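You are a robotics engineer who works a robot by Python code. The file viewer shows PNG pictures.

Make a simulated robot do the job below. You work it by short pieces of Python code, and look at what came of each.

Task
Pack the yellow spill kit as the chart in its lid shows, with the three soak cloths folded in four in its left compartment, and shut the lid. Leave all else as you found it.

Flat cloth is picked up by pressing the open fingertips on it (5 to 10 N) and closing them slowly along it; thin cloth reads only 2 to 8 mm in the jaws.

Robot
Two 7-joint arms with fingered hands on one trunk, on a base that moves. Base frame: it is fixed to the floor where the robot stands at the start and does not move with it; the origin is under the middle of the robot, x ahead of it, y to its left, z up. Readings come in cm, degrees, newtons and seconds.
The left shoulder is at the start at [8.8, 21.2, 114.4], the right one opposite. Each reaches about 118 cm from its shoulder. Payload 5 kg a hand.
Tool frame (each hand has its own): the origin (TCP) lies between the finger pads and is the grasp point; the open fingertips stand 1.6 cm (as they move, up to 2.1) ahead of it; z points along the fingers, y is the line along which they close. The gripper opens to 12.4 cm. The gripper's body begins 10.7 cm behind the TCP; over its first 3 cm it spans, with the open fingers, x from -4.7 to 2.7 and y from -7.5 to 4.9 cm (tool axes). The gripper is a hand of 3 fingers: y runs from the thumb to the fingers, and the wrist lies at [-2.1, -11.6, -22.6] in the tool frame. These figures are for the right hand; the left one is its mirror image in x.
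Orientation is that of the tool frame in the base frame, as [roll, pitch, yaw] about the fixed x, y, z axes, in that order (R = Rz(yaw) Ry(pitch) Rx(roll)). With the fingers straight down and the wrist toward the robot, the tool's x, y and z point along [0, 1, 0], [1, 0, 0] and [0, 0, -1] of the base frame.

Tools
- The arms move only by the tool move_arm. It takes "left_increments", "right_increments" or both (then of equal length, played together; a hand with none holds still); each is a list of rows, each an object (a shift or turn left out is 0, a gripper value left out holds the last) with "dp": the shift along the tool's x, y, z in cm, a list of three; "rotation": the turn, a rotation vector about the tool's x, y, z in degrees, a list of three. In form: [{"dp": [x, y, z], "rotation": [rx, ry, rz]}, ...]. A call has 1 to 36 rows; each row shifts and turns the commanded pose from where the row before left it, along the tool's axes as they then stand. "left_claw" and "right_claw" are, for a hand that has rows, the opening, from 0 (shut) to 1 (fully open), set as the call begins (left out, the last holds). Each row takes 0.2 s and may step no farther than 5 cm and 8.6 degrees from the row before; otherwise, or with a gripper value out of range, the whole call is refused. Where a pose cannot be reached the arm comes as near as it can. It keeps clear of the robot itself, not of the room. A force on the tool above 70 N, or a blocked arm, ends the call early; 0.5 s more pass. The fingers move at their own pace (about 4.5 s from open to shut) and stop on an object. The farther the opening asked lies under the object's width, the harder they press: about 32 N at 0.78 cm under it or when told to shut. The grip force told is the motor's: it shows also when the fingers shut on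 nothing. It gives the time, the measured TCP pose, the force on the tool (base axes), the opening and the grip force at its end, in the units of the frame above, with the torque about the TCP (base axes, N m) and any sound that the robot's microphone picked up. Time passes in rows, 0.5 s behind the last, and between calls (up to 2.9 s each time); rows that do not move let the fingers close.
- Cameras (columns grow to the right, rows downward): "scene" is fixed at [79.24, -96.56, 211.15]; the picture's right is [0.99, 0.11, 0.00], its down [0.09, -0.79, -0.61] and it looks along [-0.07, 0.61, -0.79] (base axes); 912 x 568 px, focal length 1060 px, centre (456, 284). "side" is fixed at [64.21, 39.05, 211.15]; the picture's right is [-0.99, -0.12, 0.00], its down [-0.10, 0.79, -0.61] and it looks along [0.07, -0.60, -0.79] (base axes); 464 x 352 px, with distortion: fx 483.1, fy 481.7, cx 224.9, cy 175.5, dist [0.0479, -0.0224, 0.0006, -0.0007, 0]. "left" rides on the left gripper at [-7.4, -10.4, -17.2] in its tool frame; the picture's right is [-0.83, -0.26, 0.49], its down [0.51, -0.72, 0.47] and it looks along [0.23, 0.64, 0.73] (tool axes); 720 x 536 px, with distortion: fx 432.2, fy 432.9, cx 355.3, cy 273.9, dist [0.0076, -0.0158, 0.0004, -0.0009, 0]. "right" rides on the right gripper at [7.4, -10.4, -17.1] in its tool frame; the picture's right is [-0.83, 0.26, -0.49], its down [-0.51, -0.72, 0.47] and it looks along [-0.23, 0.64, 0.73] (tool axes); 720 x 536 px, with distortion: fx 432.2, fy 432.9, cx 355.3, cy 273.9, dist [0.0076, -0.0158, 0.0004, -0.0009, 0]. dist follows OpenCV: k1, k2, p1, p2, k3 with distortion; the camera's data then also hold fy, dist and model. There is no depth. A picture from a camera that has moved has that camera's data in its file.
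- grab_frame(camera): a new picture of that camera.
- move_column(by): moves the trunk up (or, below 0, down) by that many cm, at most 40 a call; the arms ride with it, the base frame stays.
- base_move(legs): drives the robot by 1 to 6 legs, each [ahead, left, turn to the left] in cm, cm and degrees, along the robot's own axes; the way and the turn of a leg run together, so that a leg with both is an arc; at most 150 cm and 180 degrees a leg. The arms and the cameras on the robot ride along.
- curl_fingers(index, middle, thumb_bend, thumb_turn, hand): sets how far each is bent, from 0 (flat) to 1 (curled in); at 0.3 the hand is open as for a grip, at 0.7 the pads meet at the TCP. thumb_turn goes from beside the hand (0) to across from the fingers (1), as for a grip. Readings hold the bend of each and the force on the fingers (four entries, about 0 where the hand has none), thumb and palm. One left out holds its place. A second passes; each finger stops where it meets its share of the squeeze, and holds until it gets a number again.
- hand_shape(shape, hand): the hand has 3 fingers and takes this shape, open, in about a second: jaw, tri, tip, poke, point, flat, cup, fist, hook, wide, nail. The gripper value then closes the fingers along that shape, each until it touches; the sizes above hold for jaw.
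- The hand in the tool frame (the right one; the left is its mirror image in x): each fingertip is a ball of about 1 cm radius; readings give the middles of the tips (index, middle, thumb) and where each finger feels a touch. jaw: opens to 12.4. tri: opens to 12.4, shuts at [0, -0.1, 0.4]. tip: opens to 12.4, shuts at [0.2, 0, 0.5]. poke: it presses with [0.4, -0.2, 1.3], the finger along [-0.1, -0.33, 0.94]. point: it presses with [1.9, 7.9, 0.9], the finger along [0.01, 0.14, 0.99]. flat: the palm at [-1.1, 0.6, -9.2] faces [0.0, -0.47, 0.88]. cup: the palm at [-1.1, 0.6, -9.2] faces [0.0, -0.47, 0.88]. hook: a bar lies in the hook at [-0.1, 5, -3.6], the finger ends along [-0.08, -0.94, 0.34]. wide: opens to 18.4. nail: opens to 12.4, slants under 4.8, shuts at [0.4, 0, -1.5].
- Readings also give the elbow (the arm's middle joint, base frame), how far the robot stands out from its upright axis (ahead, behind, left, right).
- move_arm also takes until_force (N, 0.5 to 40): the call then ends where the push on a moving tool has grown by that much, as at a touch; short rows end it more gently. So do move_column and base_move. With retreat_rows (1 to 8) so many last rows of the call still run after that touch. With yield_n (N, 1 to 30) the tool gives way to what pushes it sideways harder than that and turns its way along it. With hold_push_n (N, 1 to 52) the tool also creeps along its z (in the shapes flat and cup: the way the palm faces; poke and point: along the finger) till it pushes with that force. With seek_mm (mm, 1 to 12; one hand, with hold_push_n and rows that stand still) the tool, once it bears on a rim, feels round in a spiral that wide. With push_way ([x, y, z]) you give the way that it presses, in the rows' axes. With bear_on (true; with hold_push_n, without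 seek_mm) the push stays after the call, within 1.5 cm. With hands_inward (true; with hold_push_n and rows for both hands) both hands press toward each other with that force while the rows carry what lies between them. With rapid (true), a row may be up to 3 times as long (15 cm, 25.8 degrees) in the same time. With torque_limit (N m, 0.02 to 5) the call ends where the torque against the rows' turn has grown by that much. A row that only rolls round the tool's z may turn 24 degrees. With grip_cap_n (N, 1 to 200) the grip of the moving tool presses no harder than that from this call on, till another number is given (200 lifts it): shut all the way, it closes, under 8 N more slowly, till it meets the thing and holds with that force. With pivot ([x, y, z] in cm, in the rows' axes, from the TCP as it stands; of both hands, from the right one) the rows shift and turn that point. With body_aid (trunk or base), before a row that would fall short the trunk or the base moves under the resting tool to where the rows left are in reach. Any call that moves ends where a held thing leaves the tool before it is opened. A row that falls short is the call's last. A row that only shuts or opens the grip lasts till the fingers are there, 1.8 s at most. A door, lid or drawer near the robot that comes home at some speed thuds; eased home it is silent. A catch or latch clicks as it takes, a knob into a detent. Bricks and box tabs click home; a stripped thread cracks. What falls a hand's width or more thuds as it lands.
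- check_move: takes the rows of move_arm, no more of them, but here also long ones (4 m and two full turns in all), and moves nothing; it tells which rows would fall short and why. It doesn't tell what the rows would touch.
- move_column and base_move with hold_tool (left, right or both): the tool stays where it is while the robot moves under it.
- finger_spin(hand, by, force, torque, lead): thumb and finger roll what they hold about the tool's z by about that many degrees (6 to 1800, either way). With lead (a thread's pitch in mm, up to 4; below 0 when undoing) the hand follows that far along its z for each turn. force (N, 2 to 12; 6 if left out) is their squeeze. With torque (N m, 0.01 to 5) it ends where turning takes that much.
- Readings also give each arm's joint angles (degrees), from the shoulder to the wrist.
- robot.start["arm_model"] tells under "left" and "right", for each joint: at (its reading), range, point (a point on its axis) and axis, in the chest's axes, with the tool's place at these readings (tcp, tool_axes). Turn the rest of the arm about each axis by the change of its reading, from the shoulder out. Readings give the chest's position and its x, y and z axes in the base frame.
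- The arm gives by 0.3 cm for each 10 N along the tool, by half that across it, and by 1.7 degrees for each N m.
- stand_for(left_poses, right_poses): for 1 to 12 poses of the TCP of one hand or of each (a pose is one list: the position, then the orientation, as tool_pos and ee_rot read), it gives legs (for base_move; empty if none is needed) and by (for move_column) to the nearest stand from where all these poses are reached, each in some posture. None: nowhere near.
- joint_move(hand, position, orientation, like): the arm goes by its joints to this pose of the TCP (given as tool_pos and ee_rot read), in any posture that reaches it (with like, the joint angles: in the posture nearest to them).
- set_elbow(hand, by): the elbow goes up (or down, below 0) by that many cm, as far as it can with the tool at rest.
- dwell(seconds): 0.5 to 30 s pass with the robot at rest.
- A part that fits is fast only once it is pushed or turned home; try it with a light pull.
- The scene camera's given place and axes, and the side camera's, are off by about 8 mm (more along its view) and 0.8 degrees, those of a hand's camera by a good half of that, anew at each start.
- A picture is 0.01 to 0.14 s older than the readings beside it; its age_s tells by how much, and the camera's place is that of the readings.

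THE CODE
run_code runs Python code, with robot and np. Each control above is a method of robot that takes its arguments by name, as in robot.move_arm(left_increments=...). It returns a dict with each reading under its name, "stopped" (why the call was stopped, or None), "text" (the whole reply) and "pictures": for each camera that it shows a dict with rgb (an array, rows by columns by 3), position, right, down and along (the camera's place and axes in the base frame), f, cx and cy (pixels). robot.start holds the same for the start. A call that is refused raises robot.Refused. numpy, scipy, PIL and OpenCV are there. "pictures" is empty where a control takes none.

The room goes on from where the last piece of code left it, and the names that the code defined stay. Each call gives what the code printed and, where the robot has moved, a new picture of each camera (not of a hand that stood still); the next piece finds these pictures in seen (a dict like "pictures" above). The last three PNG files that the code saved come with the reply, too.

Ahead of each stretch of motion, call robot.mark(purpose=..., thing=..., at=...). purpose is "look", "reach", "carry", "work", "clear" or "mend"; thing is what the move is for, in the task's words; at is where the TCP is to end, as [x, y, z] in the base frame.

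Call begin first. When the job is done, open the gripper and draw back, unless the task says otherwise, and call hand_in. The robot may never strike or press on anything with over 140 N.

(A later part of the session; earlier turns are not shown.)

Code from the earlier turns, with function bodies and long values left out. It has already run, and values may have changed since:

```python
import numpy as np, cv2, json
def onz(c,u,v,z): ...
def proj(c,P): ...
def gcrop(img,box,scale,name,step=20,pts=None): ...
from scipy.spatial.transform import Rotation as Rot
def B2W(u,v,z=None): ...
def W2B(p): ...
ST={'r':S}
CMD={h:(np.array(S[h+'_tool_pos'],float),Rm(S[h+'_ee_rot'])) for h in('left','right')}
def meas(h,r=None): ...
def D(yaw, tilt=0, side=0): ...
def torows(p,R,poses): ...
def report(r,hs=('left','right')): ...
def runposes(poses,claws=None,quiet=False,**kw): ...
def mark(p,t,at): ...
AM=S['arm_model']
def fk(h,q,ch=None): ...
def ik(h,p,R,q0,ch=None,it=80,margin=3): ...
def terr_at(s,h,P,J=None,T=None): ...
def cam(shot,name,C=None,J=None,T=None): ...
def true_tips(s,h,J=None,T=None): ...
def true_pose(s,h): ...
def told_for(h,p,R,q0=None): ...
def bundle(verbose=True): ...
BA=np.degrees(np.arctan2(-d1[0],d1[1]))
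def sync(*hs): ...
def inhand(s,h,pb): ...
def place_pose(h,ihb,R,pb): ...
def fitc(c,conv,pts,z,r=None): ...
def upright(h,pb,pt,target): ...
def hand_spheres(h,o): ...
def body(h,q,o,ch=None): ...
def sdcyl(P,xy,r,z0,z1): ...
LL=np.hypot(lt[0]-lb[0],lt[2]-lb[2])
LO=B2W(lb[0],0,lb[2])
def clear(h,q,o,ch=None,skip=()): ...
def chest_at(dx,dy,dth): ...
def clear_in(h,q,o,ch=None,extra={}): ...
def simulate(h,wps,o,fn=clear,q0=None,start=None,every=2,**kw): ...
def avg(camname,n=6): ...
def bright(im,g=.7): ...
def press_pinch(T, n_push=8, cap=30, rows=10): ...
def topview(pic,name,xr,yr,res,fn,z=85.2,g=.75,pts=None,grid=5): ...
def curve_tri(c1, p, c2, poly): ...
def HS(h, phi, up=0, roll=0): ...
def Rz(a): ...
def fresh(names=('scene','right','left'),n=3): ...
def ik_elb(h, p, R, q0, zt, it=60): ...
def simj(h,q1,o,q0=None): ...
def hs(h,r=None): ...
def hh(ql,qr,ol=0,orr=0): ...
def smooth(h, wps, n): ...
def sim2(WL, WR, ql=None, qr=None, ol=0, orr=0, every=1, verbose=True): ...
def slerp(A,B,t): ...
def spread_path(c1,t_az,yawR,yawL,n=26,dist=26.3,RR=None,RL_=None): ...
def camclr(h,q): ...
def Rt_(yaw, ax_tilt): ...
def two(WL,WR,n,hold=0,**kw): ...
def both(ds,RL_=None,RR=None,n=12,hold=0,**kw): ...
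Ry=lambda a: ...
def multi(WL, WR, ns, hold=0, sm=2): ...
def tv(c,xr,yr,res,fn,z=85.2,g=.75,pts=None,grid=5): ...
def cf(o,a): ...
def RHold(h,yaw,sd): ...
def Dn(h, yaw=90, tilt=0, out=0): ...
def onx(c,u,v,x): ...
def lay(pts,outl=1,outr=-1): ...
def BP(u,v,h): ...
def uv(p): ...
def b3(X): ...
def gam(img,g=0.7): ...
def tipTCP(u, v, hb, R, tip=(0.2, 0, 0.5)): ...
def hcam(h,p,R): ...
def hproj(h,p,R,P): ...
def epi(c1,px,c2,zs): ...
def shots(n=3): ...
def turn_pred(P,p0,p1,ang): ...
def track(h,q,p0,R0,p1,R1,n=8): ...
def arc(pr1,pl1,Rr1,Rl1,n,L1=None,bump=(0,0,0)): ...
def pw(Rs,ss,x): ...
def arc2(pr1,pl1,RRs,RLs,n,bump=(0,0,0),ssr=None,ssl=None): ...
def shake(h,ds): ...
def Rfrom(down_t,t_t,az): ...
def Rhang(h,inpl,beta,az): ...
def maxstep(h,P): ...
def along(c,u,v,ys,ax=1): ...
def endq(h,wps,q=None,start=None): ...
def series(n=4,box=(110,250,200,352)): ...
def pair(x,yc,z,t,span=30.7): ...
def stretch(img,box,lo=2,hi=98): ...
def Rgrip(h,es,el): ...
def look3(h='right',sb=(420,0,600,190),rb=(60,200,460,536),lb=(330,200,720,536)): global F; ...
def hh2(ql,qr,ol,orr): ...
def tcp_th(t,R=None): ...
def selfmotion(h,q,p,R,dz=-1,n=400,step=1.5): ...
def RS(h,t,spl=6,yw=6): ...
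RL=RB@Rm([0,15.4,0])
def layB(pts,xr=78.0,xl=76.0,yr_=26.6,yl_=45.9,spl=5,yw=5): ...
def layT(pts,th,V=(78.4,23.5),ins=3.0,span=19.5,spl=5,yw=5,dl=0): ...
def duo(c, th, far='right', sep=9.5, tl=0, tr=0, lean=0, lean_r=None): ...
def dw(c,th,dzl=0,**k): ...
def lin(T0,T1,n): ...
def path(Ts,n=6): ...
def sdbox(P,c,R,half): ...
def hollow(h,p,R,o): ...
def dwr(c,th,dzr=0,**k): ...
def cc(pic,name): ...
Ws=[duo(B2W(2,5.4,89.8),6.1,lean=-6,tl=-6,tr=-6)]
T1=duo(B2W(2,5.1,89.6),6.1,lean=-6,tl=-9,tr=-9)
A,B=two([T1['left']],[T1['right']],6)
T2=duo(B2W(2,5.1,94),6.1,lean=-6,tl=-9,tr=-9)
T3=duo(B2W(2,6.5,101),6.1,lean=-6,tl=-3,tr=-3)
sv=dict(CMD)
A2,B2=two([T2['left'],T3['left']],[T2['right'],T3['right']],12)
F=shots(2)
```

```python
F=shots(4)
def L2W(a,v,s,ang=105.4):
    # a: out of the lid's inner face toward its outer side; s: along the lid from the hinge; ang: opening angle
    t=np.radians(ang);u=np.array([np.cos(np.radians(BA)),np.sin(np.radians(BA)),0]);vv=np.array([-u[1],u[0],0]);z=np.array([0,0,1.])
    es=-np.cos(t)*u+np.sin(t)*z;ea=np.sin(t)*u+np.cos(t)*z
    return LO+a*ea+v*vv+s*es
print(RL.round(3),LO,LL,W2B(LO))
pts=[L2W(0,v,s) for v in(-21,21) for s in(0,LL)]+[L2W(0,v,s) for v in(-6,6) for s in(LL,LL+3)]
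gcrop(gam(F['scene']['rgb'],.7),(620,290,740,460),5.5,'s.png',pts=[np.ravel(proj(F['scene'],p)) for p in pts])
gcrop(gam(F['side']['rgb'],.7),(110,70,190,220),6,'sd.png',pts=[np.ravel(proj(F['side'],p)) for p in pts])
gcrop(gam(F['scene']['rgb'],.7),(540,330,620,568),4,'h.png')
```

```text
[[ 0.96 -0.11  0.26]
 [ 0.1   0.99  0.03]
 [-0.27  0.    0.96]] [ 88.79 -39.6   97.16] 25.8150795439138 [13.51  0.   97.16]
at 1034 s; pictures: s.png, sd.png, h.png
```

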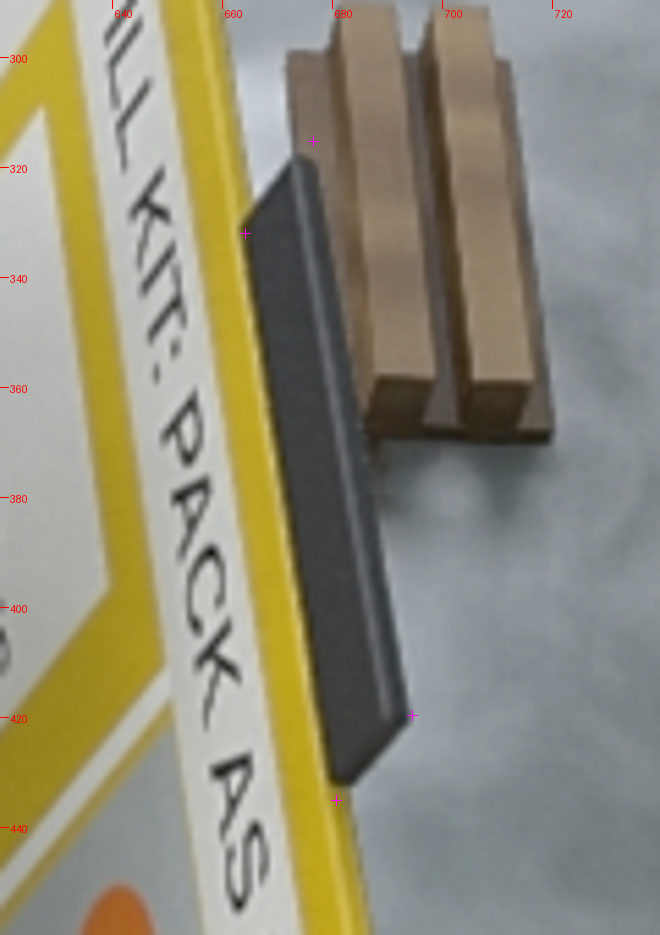

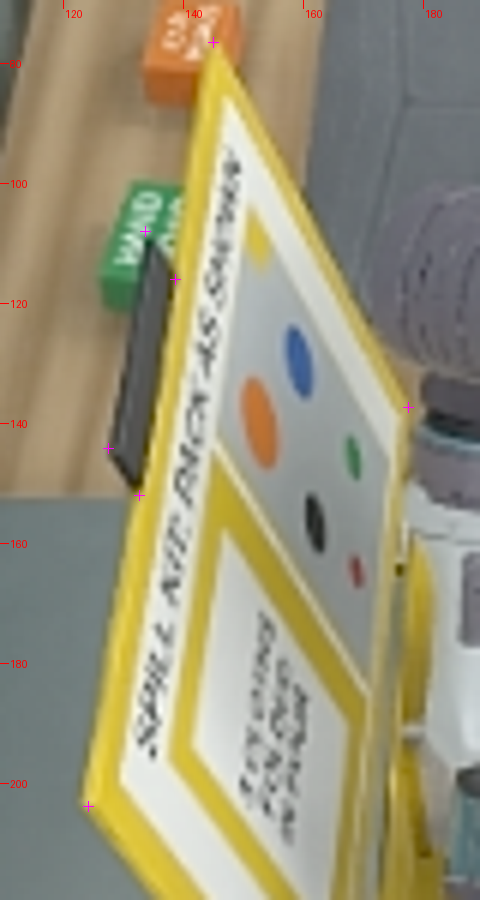

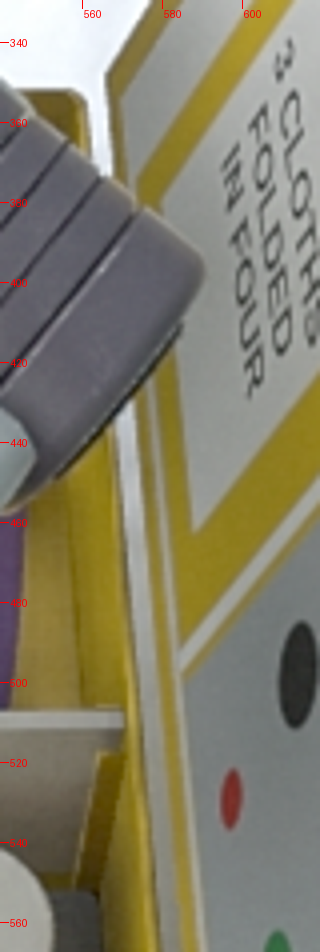

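```python
print(AM['left']['range'])
HX=np.array([13.4,96.6])
def lidpt(s,a,v,ang):
    # point fixed to the lid (a from its inner face, s from its rear edge), lid opened by ang
    t0=np.radians(105.4);p=np.array([13.51,97.16])+s*np.array([-np.cos(t0),np.sin(t0)])+a*np.array([np.sin(t0),np.cos(t0)])
    d=np.radians(105.4-ang);c,s_=np.cos(d),np.sin(d);q=HX+np.array([[c,-s_],[s_,c]])@(p-HX)
    return B2W(q[0],v,q[1])
print([W2B(lidpt(s,0,0,0)) for s in(0,LL,28.3)],W2B(lidpt(28.3,0,0,105.4)))
def Rp(phi,yaw=0):
    R=np.array([[0,1,0],[1,0,0],[0,0,-1.]]).T
    return Rot.from_euler('z',BA+yaw,degrees=True).as_matrix()@Rot.from_euler('y',-phi,degrees=True).as_matrix()@R
print(Rp(30).round(2))
for h,v in(('left',1),('right',-1)):
  for f0,f1 in((0,75),(10,70),(20,65)):
    q=np.array(ST['r'][h+'_joint angles'],float)
    # get there through a way point
    p0,R0=CMD[h];p1,R1=lidpt(32,.25,v,105.4),Rp(f0)
    for k in range(1,11): q,e,_=ik(h,p0+(p1-p0)*k/10,slerp(R0,R1,k/10),q)
    print(h,f0,f1)
    for ang in(105.4,80,55,30,0):
        q,e,pts=ik(h,lidpt(27.3,.25,v,ang),Rp(f0+(f1-f0)*(105.4-ang)/105.4),q,it=150)
        print('   ',ang,q.round(0),round(e,1),'elb',pts[3].round(0),'wr',pts[5].round(0),'cam',camclr(h,q),'sh-wr',round(np.linalg.norm(pts[5]-pts[1])),'table',clear(h,q,2)['table'])
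```

```text
[[-66.0, 170.0], [-23.0, 147.0], [-147.0, 147.0], [2.0, 144.0], [-164.0, 164.0], [-115.0, 115.0], [-172.0, 172.0]]
[array([12.83,  0.  , 96.56]), array([-12.98,   0.  ,  96.56]), array([-15.47,   0.  ,  96.56])] [ 21.03   0.   124.44]
[[-0.11  0.86  0.5 ]
 [ 0.99  0.09  0.05]
 [ 0.    0.5  -0.87]]
left 0 75
    105.4 [123.  21. -80.  76.  63. -86.  60.] 0.0 elb [ 58.  -3. 135.] wr [ 84. -37. 146.] cam 9.4 sh-wr 77 table 36.9
    80 [125.  29. -84. 109.  47. -92.  82.] 0.0 elb [ 56.   4. 135.] wr [ 66. -39. 142.] cam 10.2 sh-wr 60 table 37.2
    55 [ 123.   28.  -93.  131.   26. -107.  100.] 0.0 elb [ 56.   3. 134.] wr [ 50. -41. 131.] cam 10.0 sh-wr 45 table 32.1
    30 [ 153.   -8. -138.  139.   38. -112.  162.] 0.0 elb [ 51. -25. 154.] wr [ 40. -42. 115.] cam 8.0 sh-wr 39 table 22.9
    0 [ 145.  -20. -144.  131.   43. -112.  169.] 13.3 elb [ 52. -35. 147.] wr [ 39. -45. 106.] cam 7.5 sh-wr 45 table 14.0
left 10 70
    105.4 [120.  23. -78.  85.  51. -85.  65.] 0.0 elb [ 58.  -1. 132.] wr [ 81. -37. 144.] cam 9.8 sh-wr 73 table 36.8
    80 [121.  29. -81. 112.  38. -95.  82.] 0.0 elb [ 56.   4. 132.] wr [ 64. -39. 140.] cam 10.2 sh-wr 57 table 37.0
    55 [ 119.   28.  -90.  132.   20. -109.   96.] 0.0 elb [ 57.   3. 130.] wr [ 50. -41. 130.] cam 9.8 sh-wr 44 table 32.1
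    30 [ 152.   -7. -137.  139.   37. -112.  160.] 0.0 elb [ 52. -24. 154.] wr [ 40. -42. 115.] cam 8.1 sh-wr 39 table 22.9
    0 [ 144.  -20. -144.  132.   43. -112.  169.] 11.0 elb [ 53. -35. 147.] wr [ 39. -45. 106.] cam 7.5 sh-wr 44 table 13.1
left 20 65
    105.4 [116.  25. -76.  91.  38. -85.  69.] 0.0 elb [ 58.   0. 129.] wr [ 77. -38. 141.] cam 10.0 sh-wr 69 table 36.4
    80 [116.  29. -78. 115.  28. -97.  81.] 0.0 elb [ 57.   4. 129.] wr [ 62. -39. 138.] cam 10.1 sh-wr 56 table 36.8
    55 [ 113.   28.  -86.  132.   13. -111.   91.] 0.0 elb [ 57.   3. 126.] wr [ 49. -41. 129.] cam 9.7 sh-wr 44 table 32.0
    30 [  75.   22.  -77.  139.  -37. -112.   64.] 0.0 elb [49. -2. 99.] wr [ 40. -42. 115.] cam 8.9 sh-wr 39 table 8.1
    0 [  66.   26.  -95.  129.  -65. -106.   79.] 0.0 elb [42.  2. 94.] wr [ 35. -42.  96.] cam 9.7 sh-wr 47 table 8.1
right 0 75
    105.4 [127.  25. -86.  77.  72. -76.  48.] 0.0 elb [ 56. -76. 137.] wr [ 85. -43. 146.] cam 9.0 sh-wr 76 table 36.9
    80 [128.  39. -88. 112.  53. -75.  72.] 0.0 elb [ 51. -86. 137.] wr [ 66. -45. 142.] cam 10.2 sh-wr 57 table 37.2
    55 [123.  47. -93. 138.  24. -84.  90.] 0.0 elb [ 47. -91. 132.] wr [ 51. -47. 131.] cam 10.7 sh-wr 40 table 32.1
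    30 [ 117.   39. -119.  141.  -21. -101.  108.] 5.5 elb [ 52. -86. 127.] wr [ 44. -45. 111.] cam 10.3 sh-wr 38 table 20.7
    0 [  95.   38. -131.  132.  -67. -112.  108.] 0.0 elb [ 49. -86. 112.] wr [ 37. -48.  91.] cam 9.6 sh-wr 44 table 8.4
right 10 70
    105.4 [124.  29. -84.  86.  60. -72.  55.] 0.0 elb [ 56. -78. 135.] wr [ 81. -44. 144.] cam 9.5 sh-wr 72 table 36.8
    80 [124.  40. -85. 116.  43. -76.  74.] 0.0 elb [ 51. -87. 134.] wr [ 65. -45. 140.] cam 10.3 sh-wr 55 table 37.0
    55 [118.  47. -90. 139.  19. -85.  89.] 0.0 elb [ 48. -91. 130.] wr [ 50. -47. 130.] cam 10.6 sh-wr 39 table 32.1
    30 [ 113.   41. -115.  141.  -22.  -99.  105.] 5.6 elb [ 51. -87. 124.] wr [ 45. -45. 112.] cam 10.4 sh-wr 38 table 20.7
    0 [  98.   38. -132.  135.  -60. -112.  109.] 0.0 elb [ 50. -86. 113.] wr [ 36. -48.  94.] cam 9.6 sh-wr 42 table 8.7
right 20 65
    105.4 [119.  31. -80.  93.  47. -70.  60.] 0.0 elb [ 55. -81. 131.] wr [ 78. -44. 141.] cam 9.9 sh-wr 68 table 36.4
    80 [118.  41. -81. 119.  34. -77.  75.] 0.0 elb [ 51. -87. 130.] wr [ 63. -46. 138.] cam 10.4 sh-wr 53 table 36.8
    55 [112.  47. -85. 139.  13. -87.  86.] 0.0 elb [ 48. -91. 126.] wr [ 50. -47. 129.] cam 10.6 sh-wr 39 table 32.0
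    30 [ 107.   43. -108.  141.  -22.  -97.   99.] 5.7 elb [ 49. -88. 121.] wr [ 45. -45. 112.] cam 10.4 sh-wr 38 table 20.8
    0 [  93.   42. -124.  137.  -57. -105.  105.] 0.0 elb [ 46. -89. 111.] wr [ 36. -48.  96.] cam 10.0 sh-wr 40 table 8.9
at 1034 s; pictures: none, as the robot has not moved
```

```python
vv=np.array([-np.sin(np.radians(BA)),np.cos(np.radians(BA)),0])
def Rtab(ang,dl,psi):
    # aligned with the lid, then turned in the lid's plane by psi, then pitched about the hinge direction by dl
    R=Rp(90-ang)@Rot.from_euler('y',psi,degrees=True).as_matrix()
    return Rot.from_rotvec(-vv*dl,degrees=True).as_matrix()@R
print(np.allclose(Rtab(105.4,30,0),Rp(14.6)))
import itertools,time
t0=time.time();res=[]
angs=np.linspace(105.4,0,11)
for h,v in(('left',0),('right',0)):
  for d0,d1,ps0,ps1 in itertools.product((20,35),(-45,-30,-15),(-30,0,30),(-45,-25,0,25,45)):
    if abs(ps0-ps1)>50: continue
    q=np.array(ST['r'][h+'_joint angles'],float)
    p0,R0=CMD[h];p1,R1=lidpt(32,.25,v,105.4),Rtab(105.4,d0,ps0)
    for k in range(1,9): q,e,_=ik(h,p0+(p1-p0)*k/8,slerp(R0,R1,k/8),q,it=15)
    rg=np.array(AM[h]['range']);mg=99;em=0;Q=[];cm=99
    for ang in angs:
        f=(105.4-ang)/105.4
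        q,e,pts=ik(h,lidpt(27.3,.25,v,ang),Rtab(ang,d0+(d1-d0)*f,ps0+(ps1-ps0)*f),q,it=30)
        mg=min(mg,(q-rg[:,0]).min(),(rg[:,1]-q).min());em=max(em,e);Q.append(q);cm=min(cm,camclr(h,q))
    res.append((round(mg,1),h,d0,d1,ps0,ps1,round(em,1),cm,int(np.abs(np.diff(Q,axis=0)).sum()),Q[-1].round(0),pts[3].round(0)))
res.sort(key=lambda x:-x[0])
for x in res[:22]: print(x)
print(time.time()-t0)
```

```text
True
(np.float64(3.0), 'left', 20, -45, -30, -45, np.float64(2.1), np.float64(10.4), 313, array([ 71.,  48., -92., 136., -48., -62., 123.]), array([ 38.,  17., 103.]))
(np.float64(3.0), 'left', 20, -45, -30, -25, np.float64(2.9), np.float64(10.3), 302, array([  91.,   35., -111.,  139.,  -33.,  -96.,  115.]), array([ 50.,   8., 110.]))
(np.float64(3.0), 'left', 20, -45, -30, 0, np.float64(0.3), np.float64(7.5), 430, array([ 139.,  -15., -143.,  134.,   39., -112.,  169.]), array([ 56., -31., 143.]))
(np.float64(3.0), 'left', 20, -45, 0, -45, np.float64(2.8), np.float64(9.6), 352, array([  80.,   47., -102.,  136.,  -48.,  -67.,  128.]), array([ 42.,  16., 107.]))
(np.float64(3.0), 'left', 20, -45, 0, -25, np.float64(2.4), np.float64(9.6), 307, array([  98.,   32., -118.,  139.,  -30., -100.,  120.]), array([ 53.,   7., 114.]))
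(np.float64(3.0), 'left', 20, -45, 0, 0, np.float64(0.3), np.float64(7.5), 372, array([ 139.,  -15., -143.,  134.,   39., -112.,  169.]), array([ 56., -31., 143.]))
(np.float64(3.0), 'left', 20, -45, 0, 25, np.float64(1.6), np.float64(8.4), 340, array([ 140.,  -20., -138.,  124.,   63., -112.,  154.]), array([ 54., -35., 143.]))
(np.float64(3.0), 'left', 20, -45, 0, 45, np.float64(5.5), np.float64(9.0), 332, array([ 140.,  -20., -137.,  116.,   75., -112.,  140.]), array([ 54., -35., 144.]))
(np.float64(3.0), 'left', 20, -45, 30, 0, np.float64(0.3), np.float64(7.5), 340, array([ 139.,  -15., -143.,  134.,   39., -112.,  169.]), array([ 56., -31., 143.]))
(np.float64(3.0), 'left', 20, -45, 30, 25, np.float64(1.6), np.float64(8.3), 320, array([ 140.,  -20., -138.,  124.,   63., -112.,  154.]), array([ 54., -35., 143.]))
(np.float64(3.0), 'left', 20, -45, 30, 45, np.float64(5.5), np.float64(8.3), 310, array([ 140.,  -20., -137.,  116.,   75., -112.,  140.]), array([ 54., -35., 144.]))
(np.float64(3.0), 'left', 20, -30, -30, -45, np.float64(1.8), np.float64(10.4), 344, array([ 69.,  47., -94., 131., -68., -62., 126.]), array([ 38.,  16., 102.]))
(np.float64(3.0), 'left', 20, -30, -30, -25, np.float64(2.4), np.float64(10.3), 333, array([  87.,   34., -115.,  134.,  -53.,  -97.,  111.]), array([ 49.,   8., 107.]))
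(np.float64(3.0), 'left', 20, -30, -30, 0, np.float64(6.3), np.float64(7.5), 467, array([ 142.,  -20., -144.,  131.,   43., -112.,  169.]), array([ 53., -35., 145.]))
(np.float64(3.0), 'left', 20, -30, 0, -45, np.float64(2.5), np.float64(9.6), 375, array([  82.,   45., -109.,  131.,  -66.,  -72.,  131.]), array([ 43.,  15., 107.]))
(np.float64(3.0), 'left', 20, -30, 0, -25, np.float64(1.7), np.float64(9.6), 340, array([  98.,   28., -127.,  134.,  -47., -106.,  119.]), array([ 54.,   4., 113.]))
(np.float64(3.0), 'left', 20, -30, 0, 0, np.float64(6.3), np.float64(7.5), 403, array([ 142.,  -20., -144.,  131.,   43., -112.,  169.]), array([ 53., -35., 145.]))
(np.float64(3.0), 'left', 20, -30, 0, 25, np.float64(7.8), np.float64(8.1), 375, array([ 141.,  -20., -141.,  124.,   60., -112.,  160.]), array([ 53., -35., 144.]))
(np.float64(3.0), 'left', 20, -30, 0, 45, np.float64(11.0), np.float64(8.6), 357, array([ 141.,  -20., -140.,  117.,   73., -112.,  150.]), array([ 53., -35., 144.]))
(np.float64(3.0), 'left', 20, -30, 30, 0, np.float64(6.3), np.float64(7.5), 360, array([ 142.,  -20., -144.,  131.,   43., -112.,  169.]), array([ 53., -35., 145.]))
(np.float64(3.0), 'left', 20, -30, 30, 25, np.float64(7.8), np.float64(8.1), 349, array([ 141.,  -20., -141.,  124.,   60., -112.,  160.]), array([ 53., -35., 144.]))
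(np.float64(3.0), 'left', 20, -30, 30, 45, np.float64(11.0), np.float64(8.3), 333, array([ 141.,  -20., -140.,  117.,   73., -112.,  150.]), array([ 53., -35., 144.]))
6.795532941818237
at 1034 s; pictures: none, as the robot has not moved
```

```python
r0=ST['r'];res=[]
print(fk('left',r0['left_joint angles'])[2][[1,3,5]].round(1))
try:
 for dx,dy in((-10,0),(-15,0),(-20,0),(-12,-12),(-12,12)):
  rr=dict(r0);rr['chest position']=list(np.array(r0['chest position'])+[dx,dy,0]);ST['r']=rr
  for h,v in(('left',0),('right',0)):
   for d0,d1,ps0,ps1 in itertools.product((35,),(-40,-20),(-20,0,20),(-25,0,25)):
    if abs(ps0-ps1)>30: continue
    q=np.array(r0[h+'_joint angles'],float)
    p0,R0=CMD[h][0]+[dx,dy,0],CMD[h][1];p1,R1=lidpt(32,.25,v,105.4),Rtab(105.4,d0,ps0)
    for k in range(1,9): q,e,_=ik(h,p0+(p1-p0)*k/8,slerp(R0,R1,k/8),q,it=15)
    rg=np.array(AM[h]['range']);mg=99;em=0;Q=[];cm=99
    for ang in angs:
        f=(105.4-ang)/105.4
        q,e,pts=ik(h,lidpt(27.3,.25,v,ang),Rtab(ang,d0+(d1-d0)*f,ps0+(ps1-ps0)*f),q,it=30)
        mg=min(mg,(q-rg[:,0]).min(),(rg[:,1]-q).min());em=max(em,e);Q.append(q);cm=min(cm,camclr(h,q))
    res.append((float(round(mg,1)),dx,dy,h,d0,d1,ps0,ps1,float(round(em,1)),float(cm),int(np.abs(np.diff(Q,axis=0)).sum()),Q[0].round(0).tolist(),Q[-1].round(0).tolist(),pts[3].round(0).tolist()))
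finally: ST['r']=r0
res.sort(key=lambda x:-x[0])
for key in((-10,0),(-15,0),(-20,0),(-12,-12),(-12,12)):
  for h in('left','right'):
    for x in [x for x in res if x[1:3]==key and x[3]==h][:2]: print(x)
```

```text
[[ 12.9 -16.  127. ]
 [ 48.   15.7 118.9]
 [ 70.4 -22.3 123.1]]
(12.8, -10, 0, 'left', 35, -20, 0, -25, 0.0, 9.9, 325, [117.0, 17.0, -77.0, 70.0, 39.0, -75.0, 61.0], [85.0, 35.0, -108.0, 121.0, -60.0, -86.0, 116.0], [38.0, 9.0, 106.0])
(12.5, -10, 0, 'left', 35, -20, -20, -25, 0.0, 10.2, 318, [112.0, 24.0, -72.0, 76.0, 45.0, -60.0, 66.0], [77.0, 37.0, -98.0, 121.0, -63.0, -79.0, 112.0], [35.0, 10.0, 102.0])
(10.9, -10, 0, 'right', 35, -20, 20, 25, 0.0, 9.4, 406, [117.0, 28.0, -80.0, 73.0, 65.0, -46.0, 49.0], [56.0, 53.0, -71.0, 122.0, -79.0, -46.0, 130.0], [20.0, -95.0, 101.0])
(9.4, -10, 0, 'right', 35, -20, 0, 25, 0.0, 9.5, 388, [120.0, 23.0, -83.0, 73.0, 51.0, -61.0, 52.0], [68.0, 55.0, -85.0, 122.0, -77.0, -54.0, 132.0], [23.0, -96.0, 105.0])
(19.0, -15, 0, 'left', 35, -20, 0, -25, 0.0, 9.7, 339, [118.0, 12.0, -77.0, 58.0, 41.0, -68.0, 56.0], [85.0, 35.0, -103.0, 115.0, -59.0, -80.0, 118.0], [33.0, 8.0, 106.0])
(18.8, -15, 0, 'left', 35, -20, -20, -25, 0.0, 9.9, 333, [114.0, 19.0, -73.0, 64.0, 48.0, -55.0, 60.0], [77.0, 36.0, -94.0, 115.0, -62.0, -74.0, 115.0], [30.0, 9.0, 102.0])
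(17.7, -15, 0, 'right', 35, -20, 20, 25, 0.0, 9.0, 446, [118.0, 23.0, -81.0, 60.0, 72.0, -43.0, 40.0], [54.0, 49.0, -64.0, 116.0, -79.0, -40.0, 132.0], [15.0, -93.0, 99.0])
(16.2, -15, 0, 'right', 35, -20, 0, 25, 0.0, 9.2, 406, [121.0, 18.0, -84.0, 61.0, 54.0, -56.0, 45.0], [67.0, 52.0, -80.0, 116.0, -76.0, -49.0, 134.0], [20.0, -94.0, 104.0])
(25.6, -20, 0, 'left', 35, -20, 0, -25, 0.0, 9.4, 366, [120.0, 5.0, -78.0, 41.0, 44.0, -61.0, 49.0], [85.0, 34.0, -100.0, 109.0, -57.0, -75.0, 121.0], [29.0, 8.0, 106.0])
(25.5, -20, 0, 'left', 35, -20, -20, -25, 0.0, 9.6, 358, [116.0, 13.0, -74.0, 49.0, 53.0, -49.0, 52.0], [77.0, 35.0, -91.0, 109.0, -61.0, -69.0, 117.0], [26.0, 8.0, 102.0])
(24.8, -20, 0, 'right', 35, -20, 20, 25, 0.0, 8.4, 514, [119.0, 15.0, -80.0, 44.0, 80.0, -41.0, 27.0], [51.0, 44.0, -55.0, 110.0, -82.0, -31.0, 134.0], [11.0, -89.0, 95.0])
(23.3, -20, 0, 'right', 35, -20, 0, 25, 0.0, 8.8, 446, [122.0, 11.0, -85.0, 44.0, 60.0, -50.0, 36.0], [67.0, 49.0, -75.0, 110.0, -77.0, -44.0, 137.0], [16.0, -92.0, 103.0])
(11.1, -12, -12, 'left', 35, -20, 0, 0, 0.0, 9.6, 331, [116.0, 26.0, -76.0, 72.0, 42.0, -69.0, 55.0], [87.0, 38.0, -108.0, 123.0, -53.0, -104.0, 103.0], [36.0, -1.0, 108.0])
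(10.6, -12, -12, 'left', 35, -40, 20, 0, 0.0, 9.1, 280, [120.0, 19.0, -82.0, 66.0, 34.0, -81.0, 50.0], [93.0, 40.0, -105.0, 130.0, -26.0, -100.0, 101.0], [37.0, 0.0, 112.0])
(16.9, -12, -12, 'right', 35, -20, 20, 25, 0.0, 9.6, 371, [119.0, 15.0, -82.0, 63.0, 62.0, -46.0, 54.0], [72.0, 40.0, -89.0, 117.0, -68.0, -58.0, 121.0], [29.0, -99.0, 101.0])
(16.5, -12, -12, 'right', 35, -40, -20, 0, 0.0, 9.3, 298, [124.0, 1.0, -90.0, 53.0, 42.0, -72.0, 49.0], [103.0, 26.0, -114.0, 125.0, -21.0, -97.0, 107.0], [44.0, -89.0, 117.0])
(23.5, -12, 12, 'left', 35, -20, -20, -25, 0.0, 10.3, 313, [114.0, 10.0, -73.0, 63.0, 42.0, -60.0, 68.0], [87.0, 20.0, -107.0, 111.0, -54.0, -89.0, 113.0], [42.0, 9.0, 105.0])
(22.3, -12, 12, 'left', 35, -40, 0, -25, 0.0, 9.9, 288, [119.0, 2.0, -78.0, 54.0, 38.0, -72.0, 61.0], [94.0, 21.0, -106.0, 117.0, -28.0, -89.0, 116.0], [44.0, 9.0, 110.0])
(14.7, -12, 12, 'right', 35, -20, 20, 25, 0.0, 8.7, 542, [117.0, 35.0, -78.0, 69.0, 76.0, -44.0, 34.0], [35.0, 58.0, -42.0, 119.0, -96.0, -32.0, 151.0], [8.0, -86.0, 101.0])
(13.1, -12, 12, 'right', 35, -40, 20, 25, 0.0, 8.7, 420, [117.0, 35.0, -78.0, 69.0, 76.0, -44.0, 34.0], [53.0, 68.0, -58.0, 126.0, -49.0, -29.0, 125.0], [12.0, -90.0, 110.0])
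at 1034 s; pictures: none, as the robot has not moved
```

```python
print(robot.start['right_tool_pos'],robot.start['right_ee_rot'],robot.start['right_joint angles'],robot.start['left_tool_pos'],robot.start['left_ee_rot'],robot.start['chest position'])
mark('clear','spill kit',CMD['left'][0]+[-15,0,0])
r=robot.base_move(legs=[[-15,0,0]]);ST['r']=r;report(r)
print(r['robot x, y, heading'],r['chest position'])
for h in('left','right'):
    CMD[h]=meas(h,r);print(h,W2B(CMD[h][0]))
F=shots(2)
gcrop(gam(F['scene']['rgb'],.7),(350,330,600,568),4,'s.png')
gcrop(gam(F['side']['rgb'],.7),(150,130,300,290),6,'sd.png')
```

```text
[54.88, -56.9, 124.23] [-179.9, 0.1, 89.8] [42.4, 91.1, 33.3, 107.1, 92.4, -95.1, 17.9] [83.01, -0.84, 126.2] [-179.9, 0.2, 90.2] [7.17, 0.0, 115.52]
left pos [ 57.44 -34.76 100.99] rot [176.9  -6.    6.1] F [ 0.9  0.9 -0.5] T [-0.18  0.15 -0.1 ] open 3.02 grip 0.1 elb [ 33.  16. 119.] q [100.  46. -77. 111.  92. -57. -25.]
right pos [ 66.9  -33.74 100.95] rot [-176.9    6.1 -173.7] F [-0.1 -0.1 -0.4] T [ 0.06 -0.01 -0.02] open 3.22 grip 0.1 elb [ 41. -79. 121.] q [105.  30. -80.  88. 100. -66. -44.]
[-8.45, -37.09, -0.4] [-3.58, -37.04, 127.86]
left [-17.15   8.14 100.99]
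right [ -7.63   8.15 100.95]
at 1036 s; pictures: scene, right, left, side, s.png, sd.png
```

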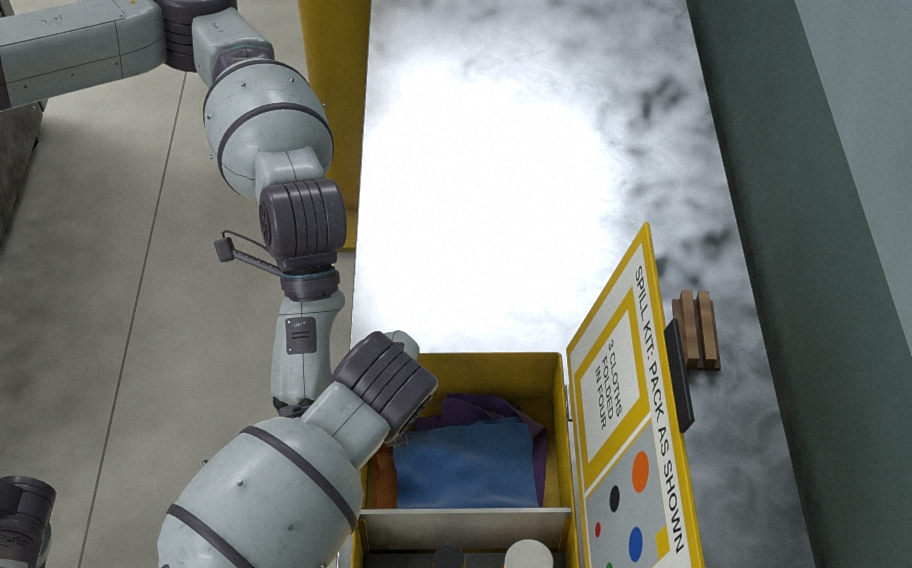

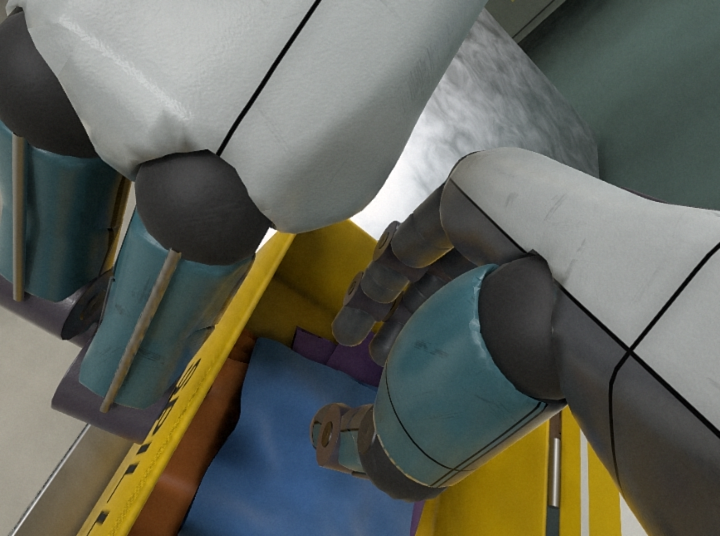

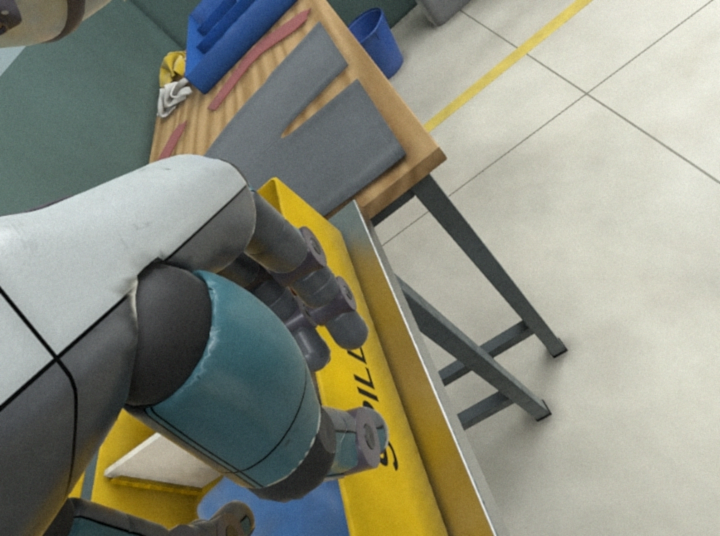

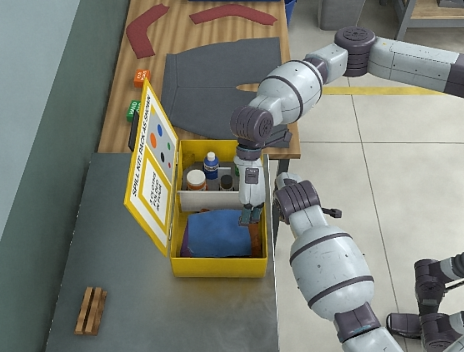

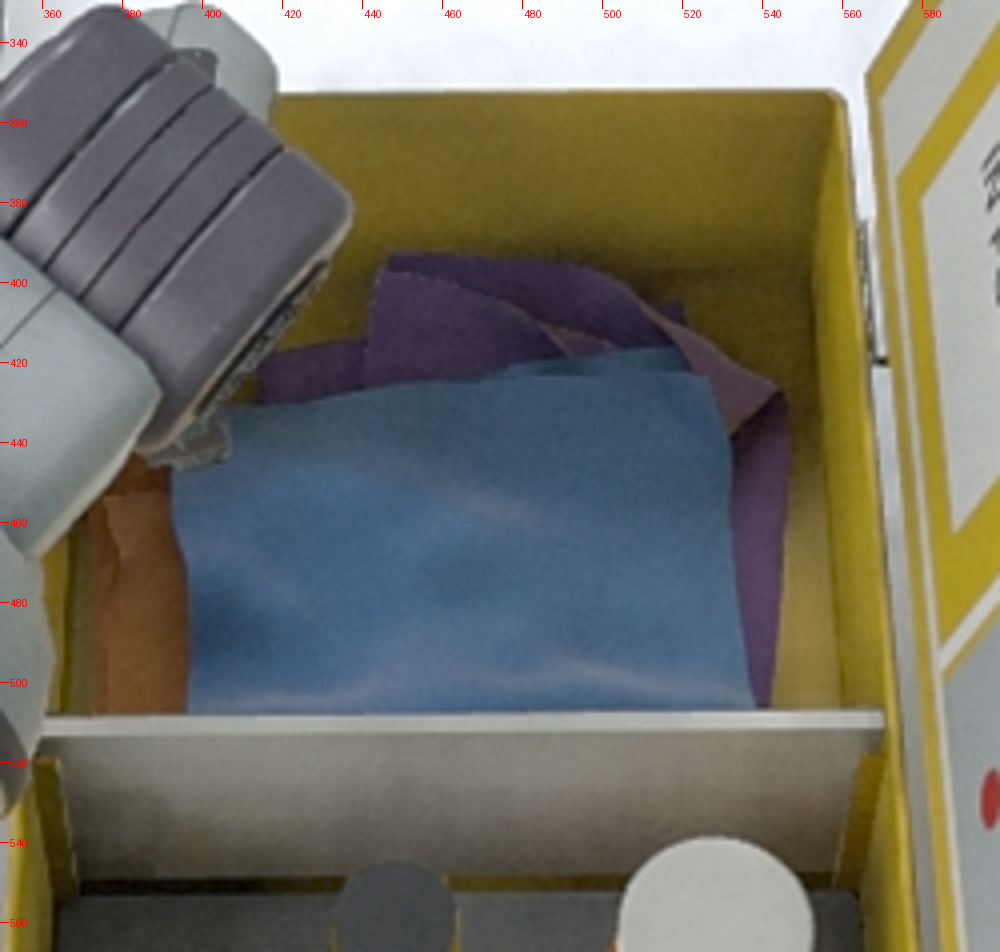

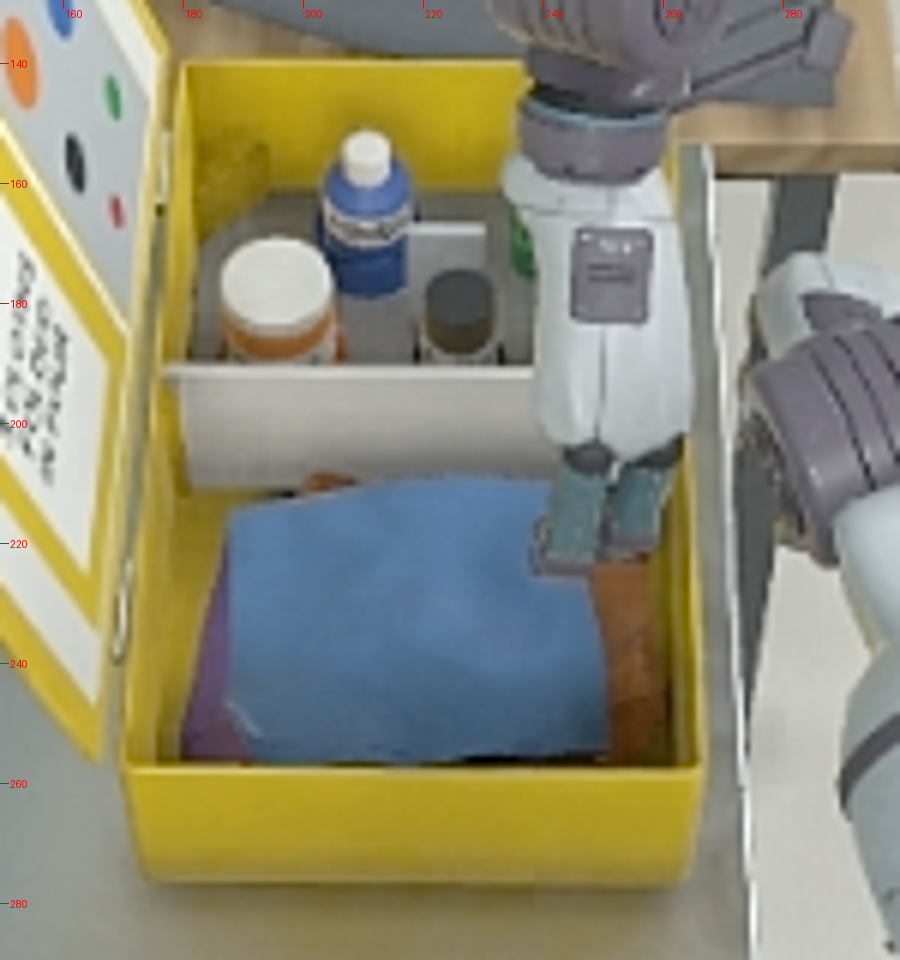

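```python
d0,d1,ps0,ps1=28,-22,0,-20
R0t=Rtab(105.4,d0,ps0)
WL=[(B2W(-14,8,108),slerp(CMD['left'][1],R0t,.25)),(B2W(-2,5,120),slerp(CMD['left'][1],R0t,.7)),(B2W(14,1.5,129),R0t),(lidpt(31.3,.25,1,105.4),R0t)]
Rr=D(140,10)
WR=[(np.array([66,-50,106.]),slerp(CMD['right'][1],Rr,.25)),(np.array([50,-72,108.]),Rr)]
A=smooth('left',WL,26);B=smooth('right',WR,18);B=B+[B[-1]]*8
print(maxstep('left',A),maxstep('right',B))
ql,qr=sim2(A,B,every=4,ol=5,orr=5)
q=ST['r']['right_joint angles'];q2=ST['r']['left_joint angles'];cs=[]
for a,b in zip(A,B):
    q,_,_=ik('right',*b,q);q2,_,_=ik('left',*a,q2);cs.append((camclr('left',q2),camclr('right',q)))
print(np.min(cs,0))
c=robot.check_move(left_increments=torows(*CMD['left'],A),right_increments=torows(*CMD['right'],B))['text'];print(c[:300])
# the closing arc from there
q=ql
for ang in np.linspace(105.4,0,8):
    f=(105.4-ang)/105.4
    q,e,pts=ik('left',lidpt(26.5+.6*f,.25,1,ang),Rtab(ang,d0+(d1-d0)*f,ps0+(ps1-ps0)*f),q,it=100)
    print(round(ang),q.round(0),round(e,1),pts[3].round(0),pts[5].round(0),camclr('left',q),hh(q,qr,2,5),{k:v for k,v in clear('left',q,2).items() if k in('box','table','post')})
```

```text
(np.float64(3.59), np.float64(7.19)) (np.float64(4.07), np.float64(5.34))
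0 L [ 58. -35. 101.] [100.  46. -77. 111.  91. -57. -23.] [ 33.  16. 119.] R [ 67. -34. 101.] [105.  30. -79.  89. 100. -66. -44.] [ 41. -80. 121.] hh 3.0
4 L [ 59. -35. 104.] [102.  47. -76. 113.  85. -56. -11.] [ 33.  16. 120.] R [ 67. -41. 103.] [105.  38. -78.  93. 101. -66. -43.] [ 37. -85. 121.] hh 1.4
8 L [ 63. -35. 110.] [107.  45. -75. 113.  73. -59.  14.] [ 34.  15. 123.] R [ 63. -54. 106.] [104.  55. -74. 103. 104. -62. -37.] [ 28. -96. 122.] hh 8.3
12 L [ 71. -36. 118.] [113.  37. -75. 105.  59. -71.  42.] [ 39.  10. 127.] R [ 54. -66. 107.] [100.  77. -72. 117. 105. -53. -26.] [  12. -104.  125.] hh 26.1
16 L [ 83. -37. 126.] [120.  24. -75.  83.  52. -79.  54.] [ 43.   0. 132.] R [ 50. -71. 108.] [ 99.  87. -72. 121. 107. -48. -24.] [   4. -106.  127.] hh 33.7
20 L [ 92. -38. 128.] [122.  13. -76.  60.  50. -77.  53.] [ 45.  -8. 134.] R [ 50. -72. 108.] [ 98.  88. -72. 122. 108. -47. -24.] [   3. -106.  127.] hh 39.9
24 L [ 97. -38. 127.] [122.   8. -76.  48.  50. -71.  47.] [ 46. -13. 135.] R [ 50. -72. 108.] [ 98.  88. -72. 122. 108. -47. -24.] [   3. -106.  127.] hh 42.5
25 L [ 97. -38. 127.] [122.   8. -76.  46.  50. -71.  46.] [ 46. -13. 135.] R [ 50. -72. 108.] [ 98.  88. -72. 122. 108. -47. -24.] [   3. -106.  127.] hh 42.8
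{'Llid': (3.5, 25), 'Lhandle': (1.4, 25), 'Lbox': (4.2, 0), 'Rbox': (2.9, 0), 'hh': (0.6, 5), 'ikL': (-0.0, 0), 'ikR': (-0.0, 0)}
[4.7 2.6]
every row is in reach
left fingertips at the last pose, as now bent (base frame): [[99.7, -38.3, 127.4], [99.4, -35.8, 127.4], [94.7, -37.9, 126.4]]
right fingertips at the last pose, as now bent (base frame): [[51.0, -69.6, 108.0], [52.8, -71.1, 108.0], [48.4, -74.0, 107.3]]
105 [119.  11. -77.  54.  48. -71.  51.] 0.0 [ 46. -11. 132.] [ 80. -37. 142.] 9.4 39.9 {'box': 25.1, 'table': 35.9, 'post': 88.1}
90 [118.  21. -78.  78.  40. -75.  66.] 0.0 [ 44.  -3. 131.] [ 70. -37. 141.] 10.1 33.5 {'box': 25.3, 'table': 36.8, 'post': 80.0}
75 [116.  27. -80.  96.  30. -78.  78.] 0.0 [ 43.   2. 129.] [ 61. -37. 137.] 10.5 27.5 {'box': 24.3, 'table': 35.8, 'post': 74.9}
60 [112.  31. -82. 111.  18. -81.  87.] 0.0 [ 41.   6. 126.] [ 52. -37. 131.] 10.7 22.7 {'box': 21.5, 'table': 33.0, 'post': 71.6}
45 [107.  34. -86. 121.   3. -85.  95.] 0.0 [ 40.   7. 122.] [ 46. -37. 124.] 10.8 20.0 {'box': 17.1, 'table': 28.6, 'post': 69.8}
30 [101.  35. -93. 126. -16. -87. 101.] 0.0 [ 39.   8. 117.] [ 40. -36. 115.] 10.7 19.7 {'box': 11.3, 'table': 22.8, 'post': 68.9}
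15 [  94.   35. -100.  125.  -35.  -87.  107.] 0.0 [ 37.   8. 112.] [ 37. -35. 104.] 10.7 22.4 {'box': 4.7, 'table': 16.1, 'post': 68.7}
0 [  88.   34. -107.  117.  -53.  -87.  115.] 0.0 [ 35.   8. 108.] [ 37. -34.  94.] 10.6 26.7 {'box': 0.7, 'table': 8.7, 'post': 69.3}
at 1036 s; pictures: scene, side
```

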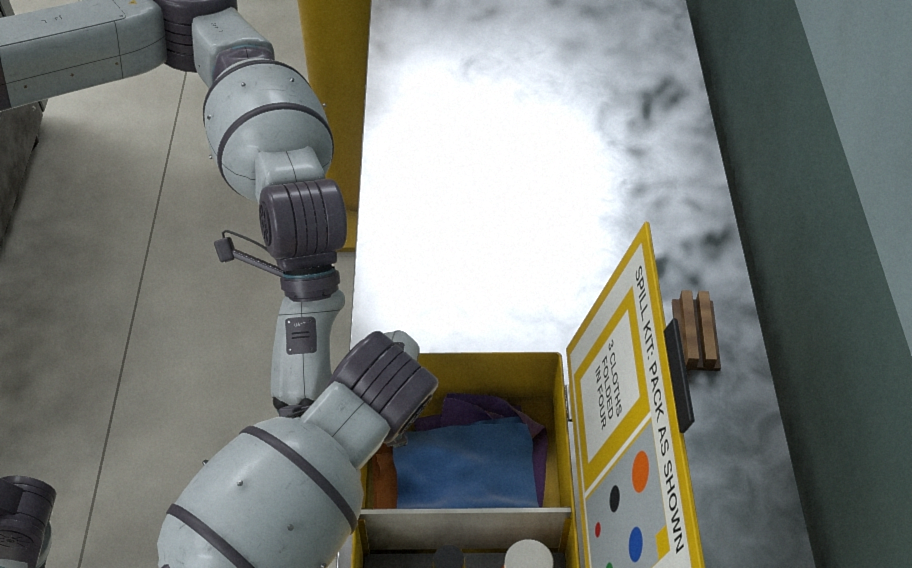

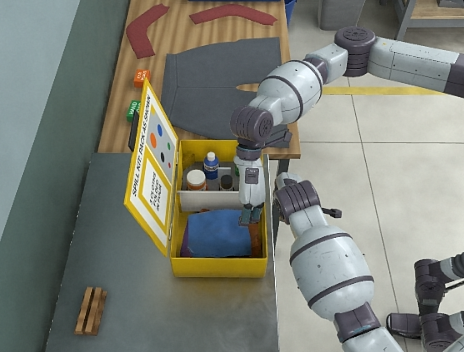

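```python
WR=[(np.array([66.5,-50,106.]),slerp(CMD['right'][1],Rr,.2)),(np.array([52,-69,108.]),Rr)]
A=[CMD['left']]*4+smooth('left',WL,25);B=smooth('right',WR,17);B=B+[B[-1]]*(len(A)-len(B))
print(maxstep('left',A),maxstep('right',B))
ql,qr=sim2(A,B,every=99,ol=5,orr=7)
c=robot.check_move(left_increments=torows(*CMD['left'],A),right_increments=torows(*CMD['right'],B))['text']
assert c.startswith('every row'),c
assert min(hh(*[ik(h,*p,ST['r'][h+'_joint angles'])[0] for h,p in(('left',a),('right',b))],4,5) for a,b in list(zip(A,B))[:12])>2
mark('reach','lid of the spill kit',A[-1][0])
r=runposes({'left':A,'right':B},{'left':5/12.4,'right':8/12.4})
F=shots(2)
pts=[lidpt(s,a,v,105.4) for s in(LL,28.3) for v in(-6,6) for a in(0,)]
gcrop(gam(F['left']['rgb'],.7),(0,100,720,536),1.5,'l.png',pts=[np.ravel(proj(F['left'],p)) for p in pts])
gcrop(gam(F['scene']['rgb'],.7),(350,230,760,568),2.6,'s.png')
```

```text
(np.float64(3.74), np.float64(7.47)) (np.float64(3.86), np.float64(6.15))
0 L [ 57. -35. 101.] [100.  46. -77. 111.  92. -57. -25.] [ 33.  16. 119.] R [ 67. -34. 101.] [105.  30. -79.  89. 100. -66. -44.] [ 41. -80. 121.] hh 3.2
28 L [ 97. -38. 127.] [122.   8. -76.  46.  50. -71.  46.] [ 46. -13. 135.] R [ 52. -69. 108.] [ 99.  84. -72. 121. 103. -48. -18.] [   6. -105.  126.] hh 39.7
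{'Llid': (3.5, 28), 'Lhandle': (1.4, 28), 'Lbox': (4.0, 0), 'Rbox': (2.8, 0), 'hh': (3.2, 0), 'ikL': (-0.0, 0), 'ikR': (-0.0, 0)}
left pos [ 97.1  -37.65 127.34] rot [167.5   0.   96. ] F [0.8 0.9 0.1] T [-0.12  0.13 -0.13] open 4.68 grip 0.1 elb [ 46. -13. 135.] q [122.   8. -76.  46.  50. -71.  46.]
right pos [ 51.98 -69.04 108.02] rot [170.1   0.3 139.9] F [-0.3 -0.2 -0.3] T [ 0.06 -0.05 -0.03] open 7.73 grip 0.0 elb [   6. -106.  126.] q [ 99.  84. -72. 121. 103. -48. -18.]
  | left joints allow a turn about the tool's z of: [60.0, -40.0] | right joints allow a turn about the tool's z of: [160.0, -170.0]
at 1042 s; pictures: scene, right, left, side, l.png, s.png
```

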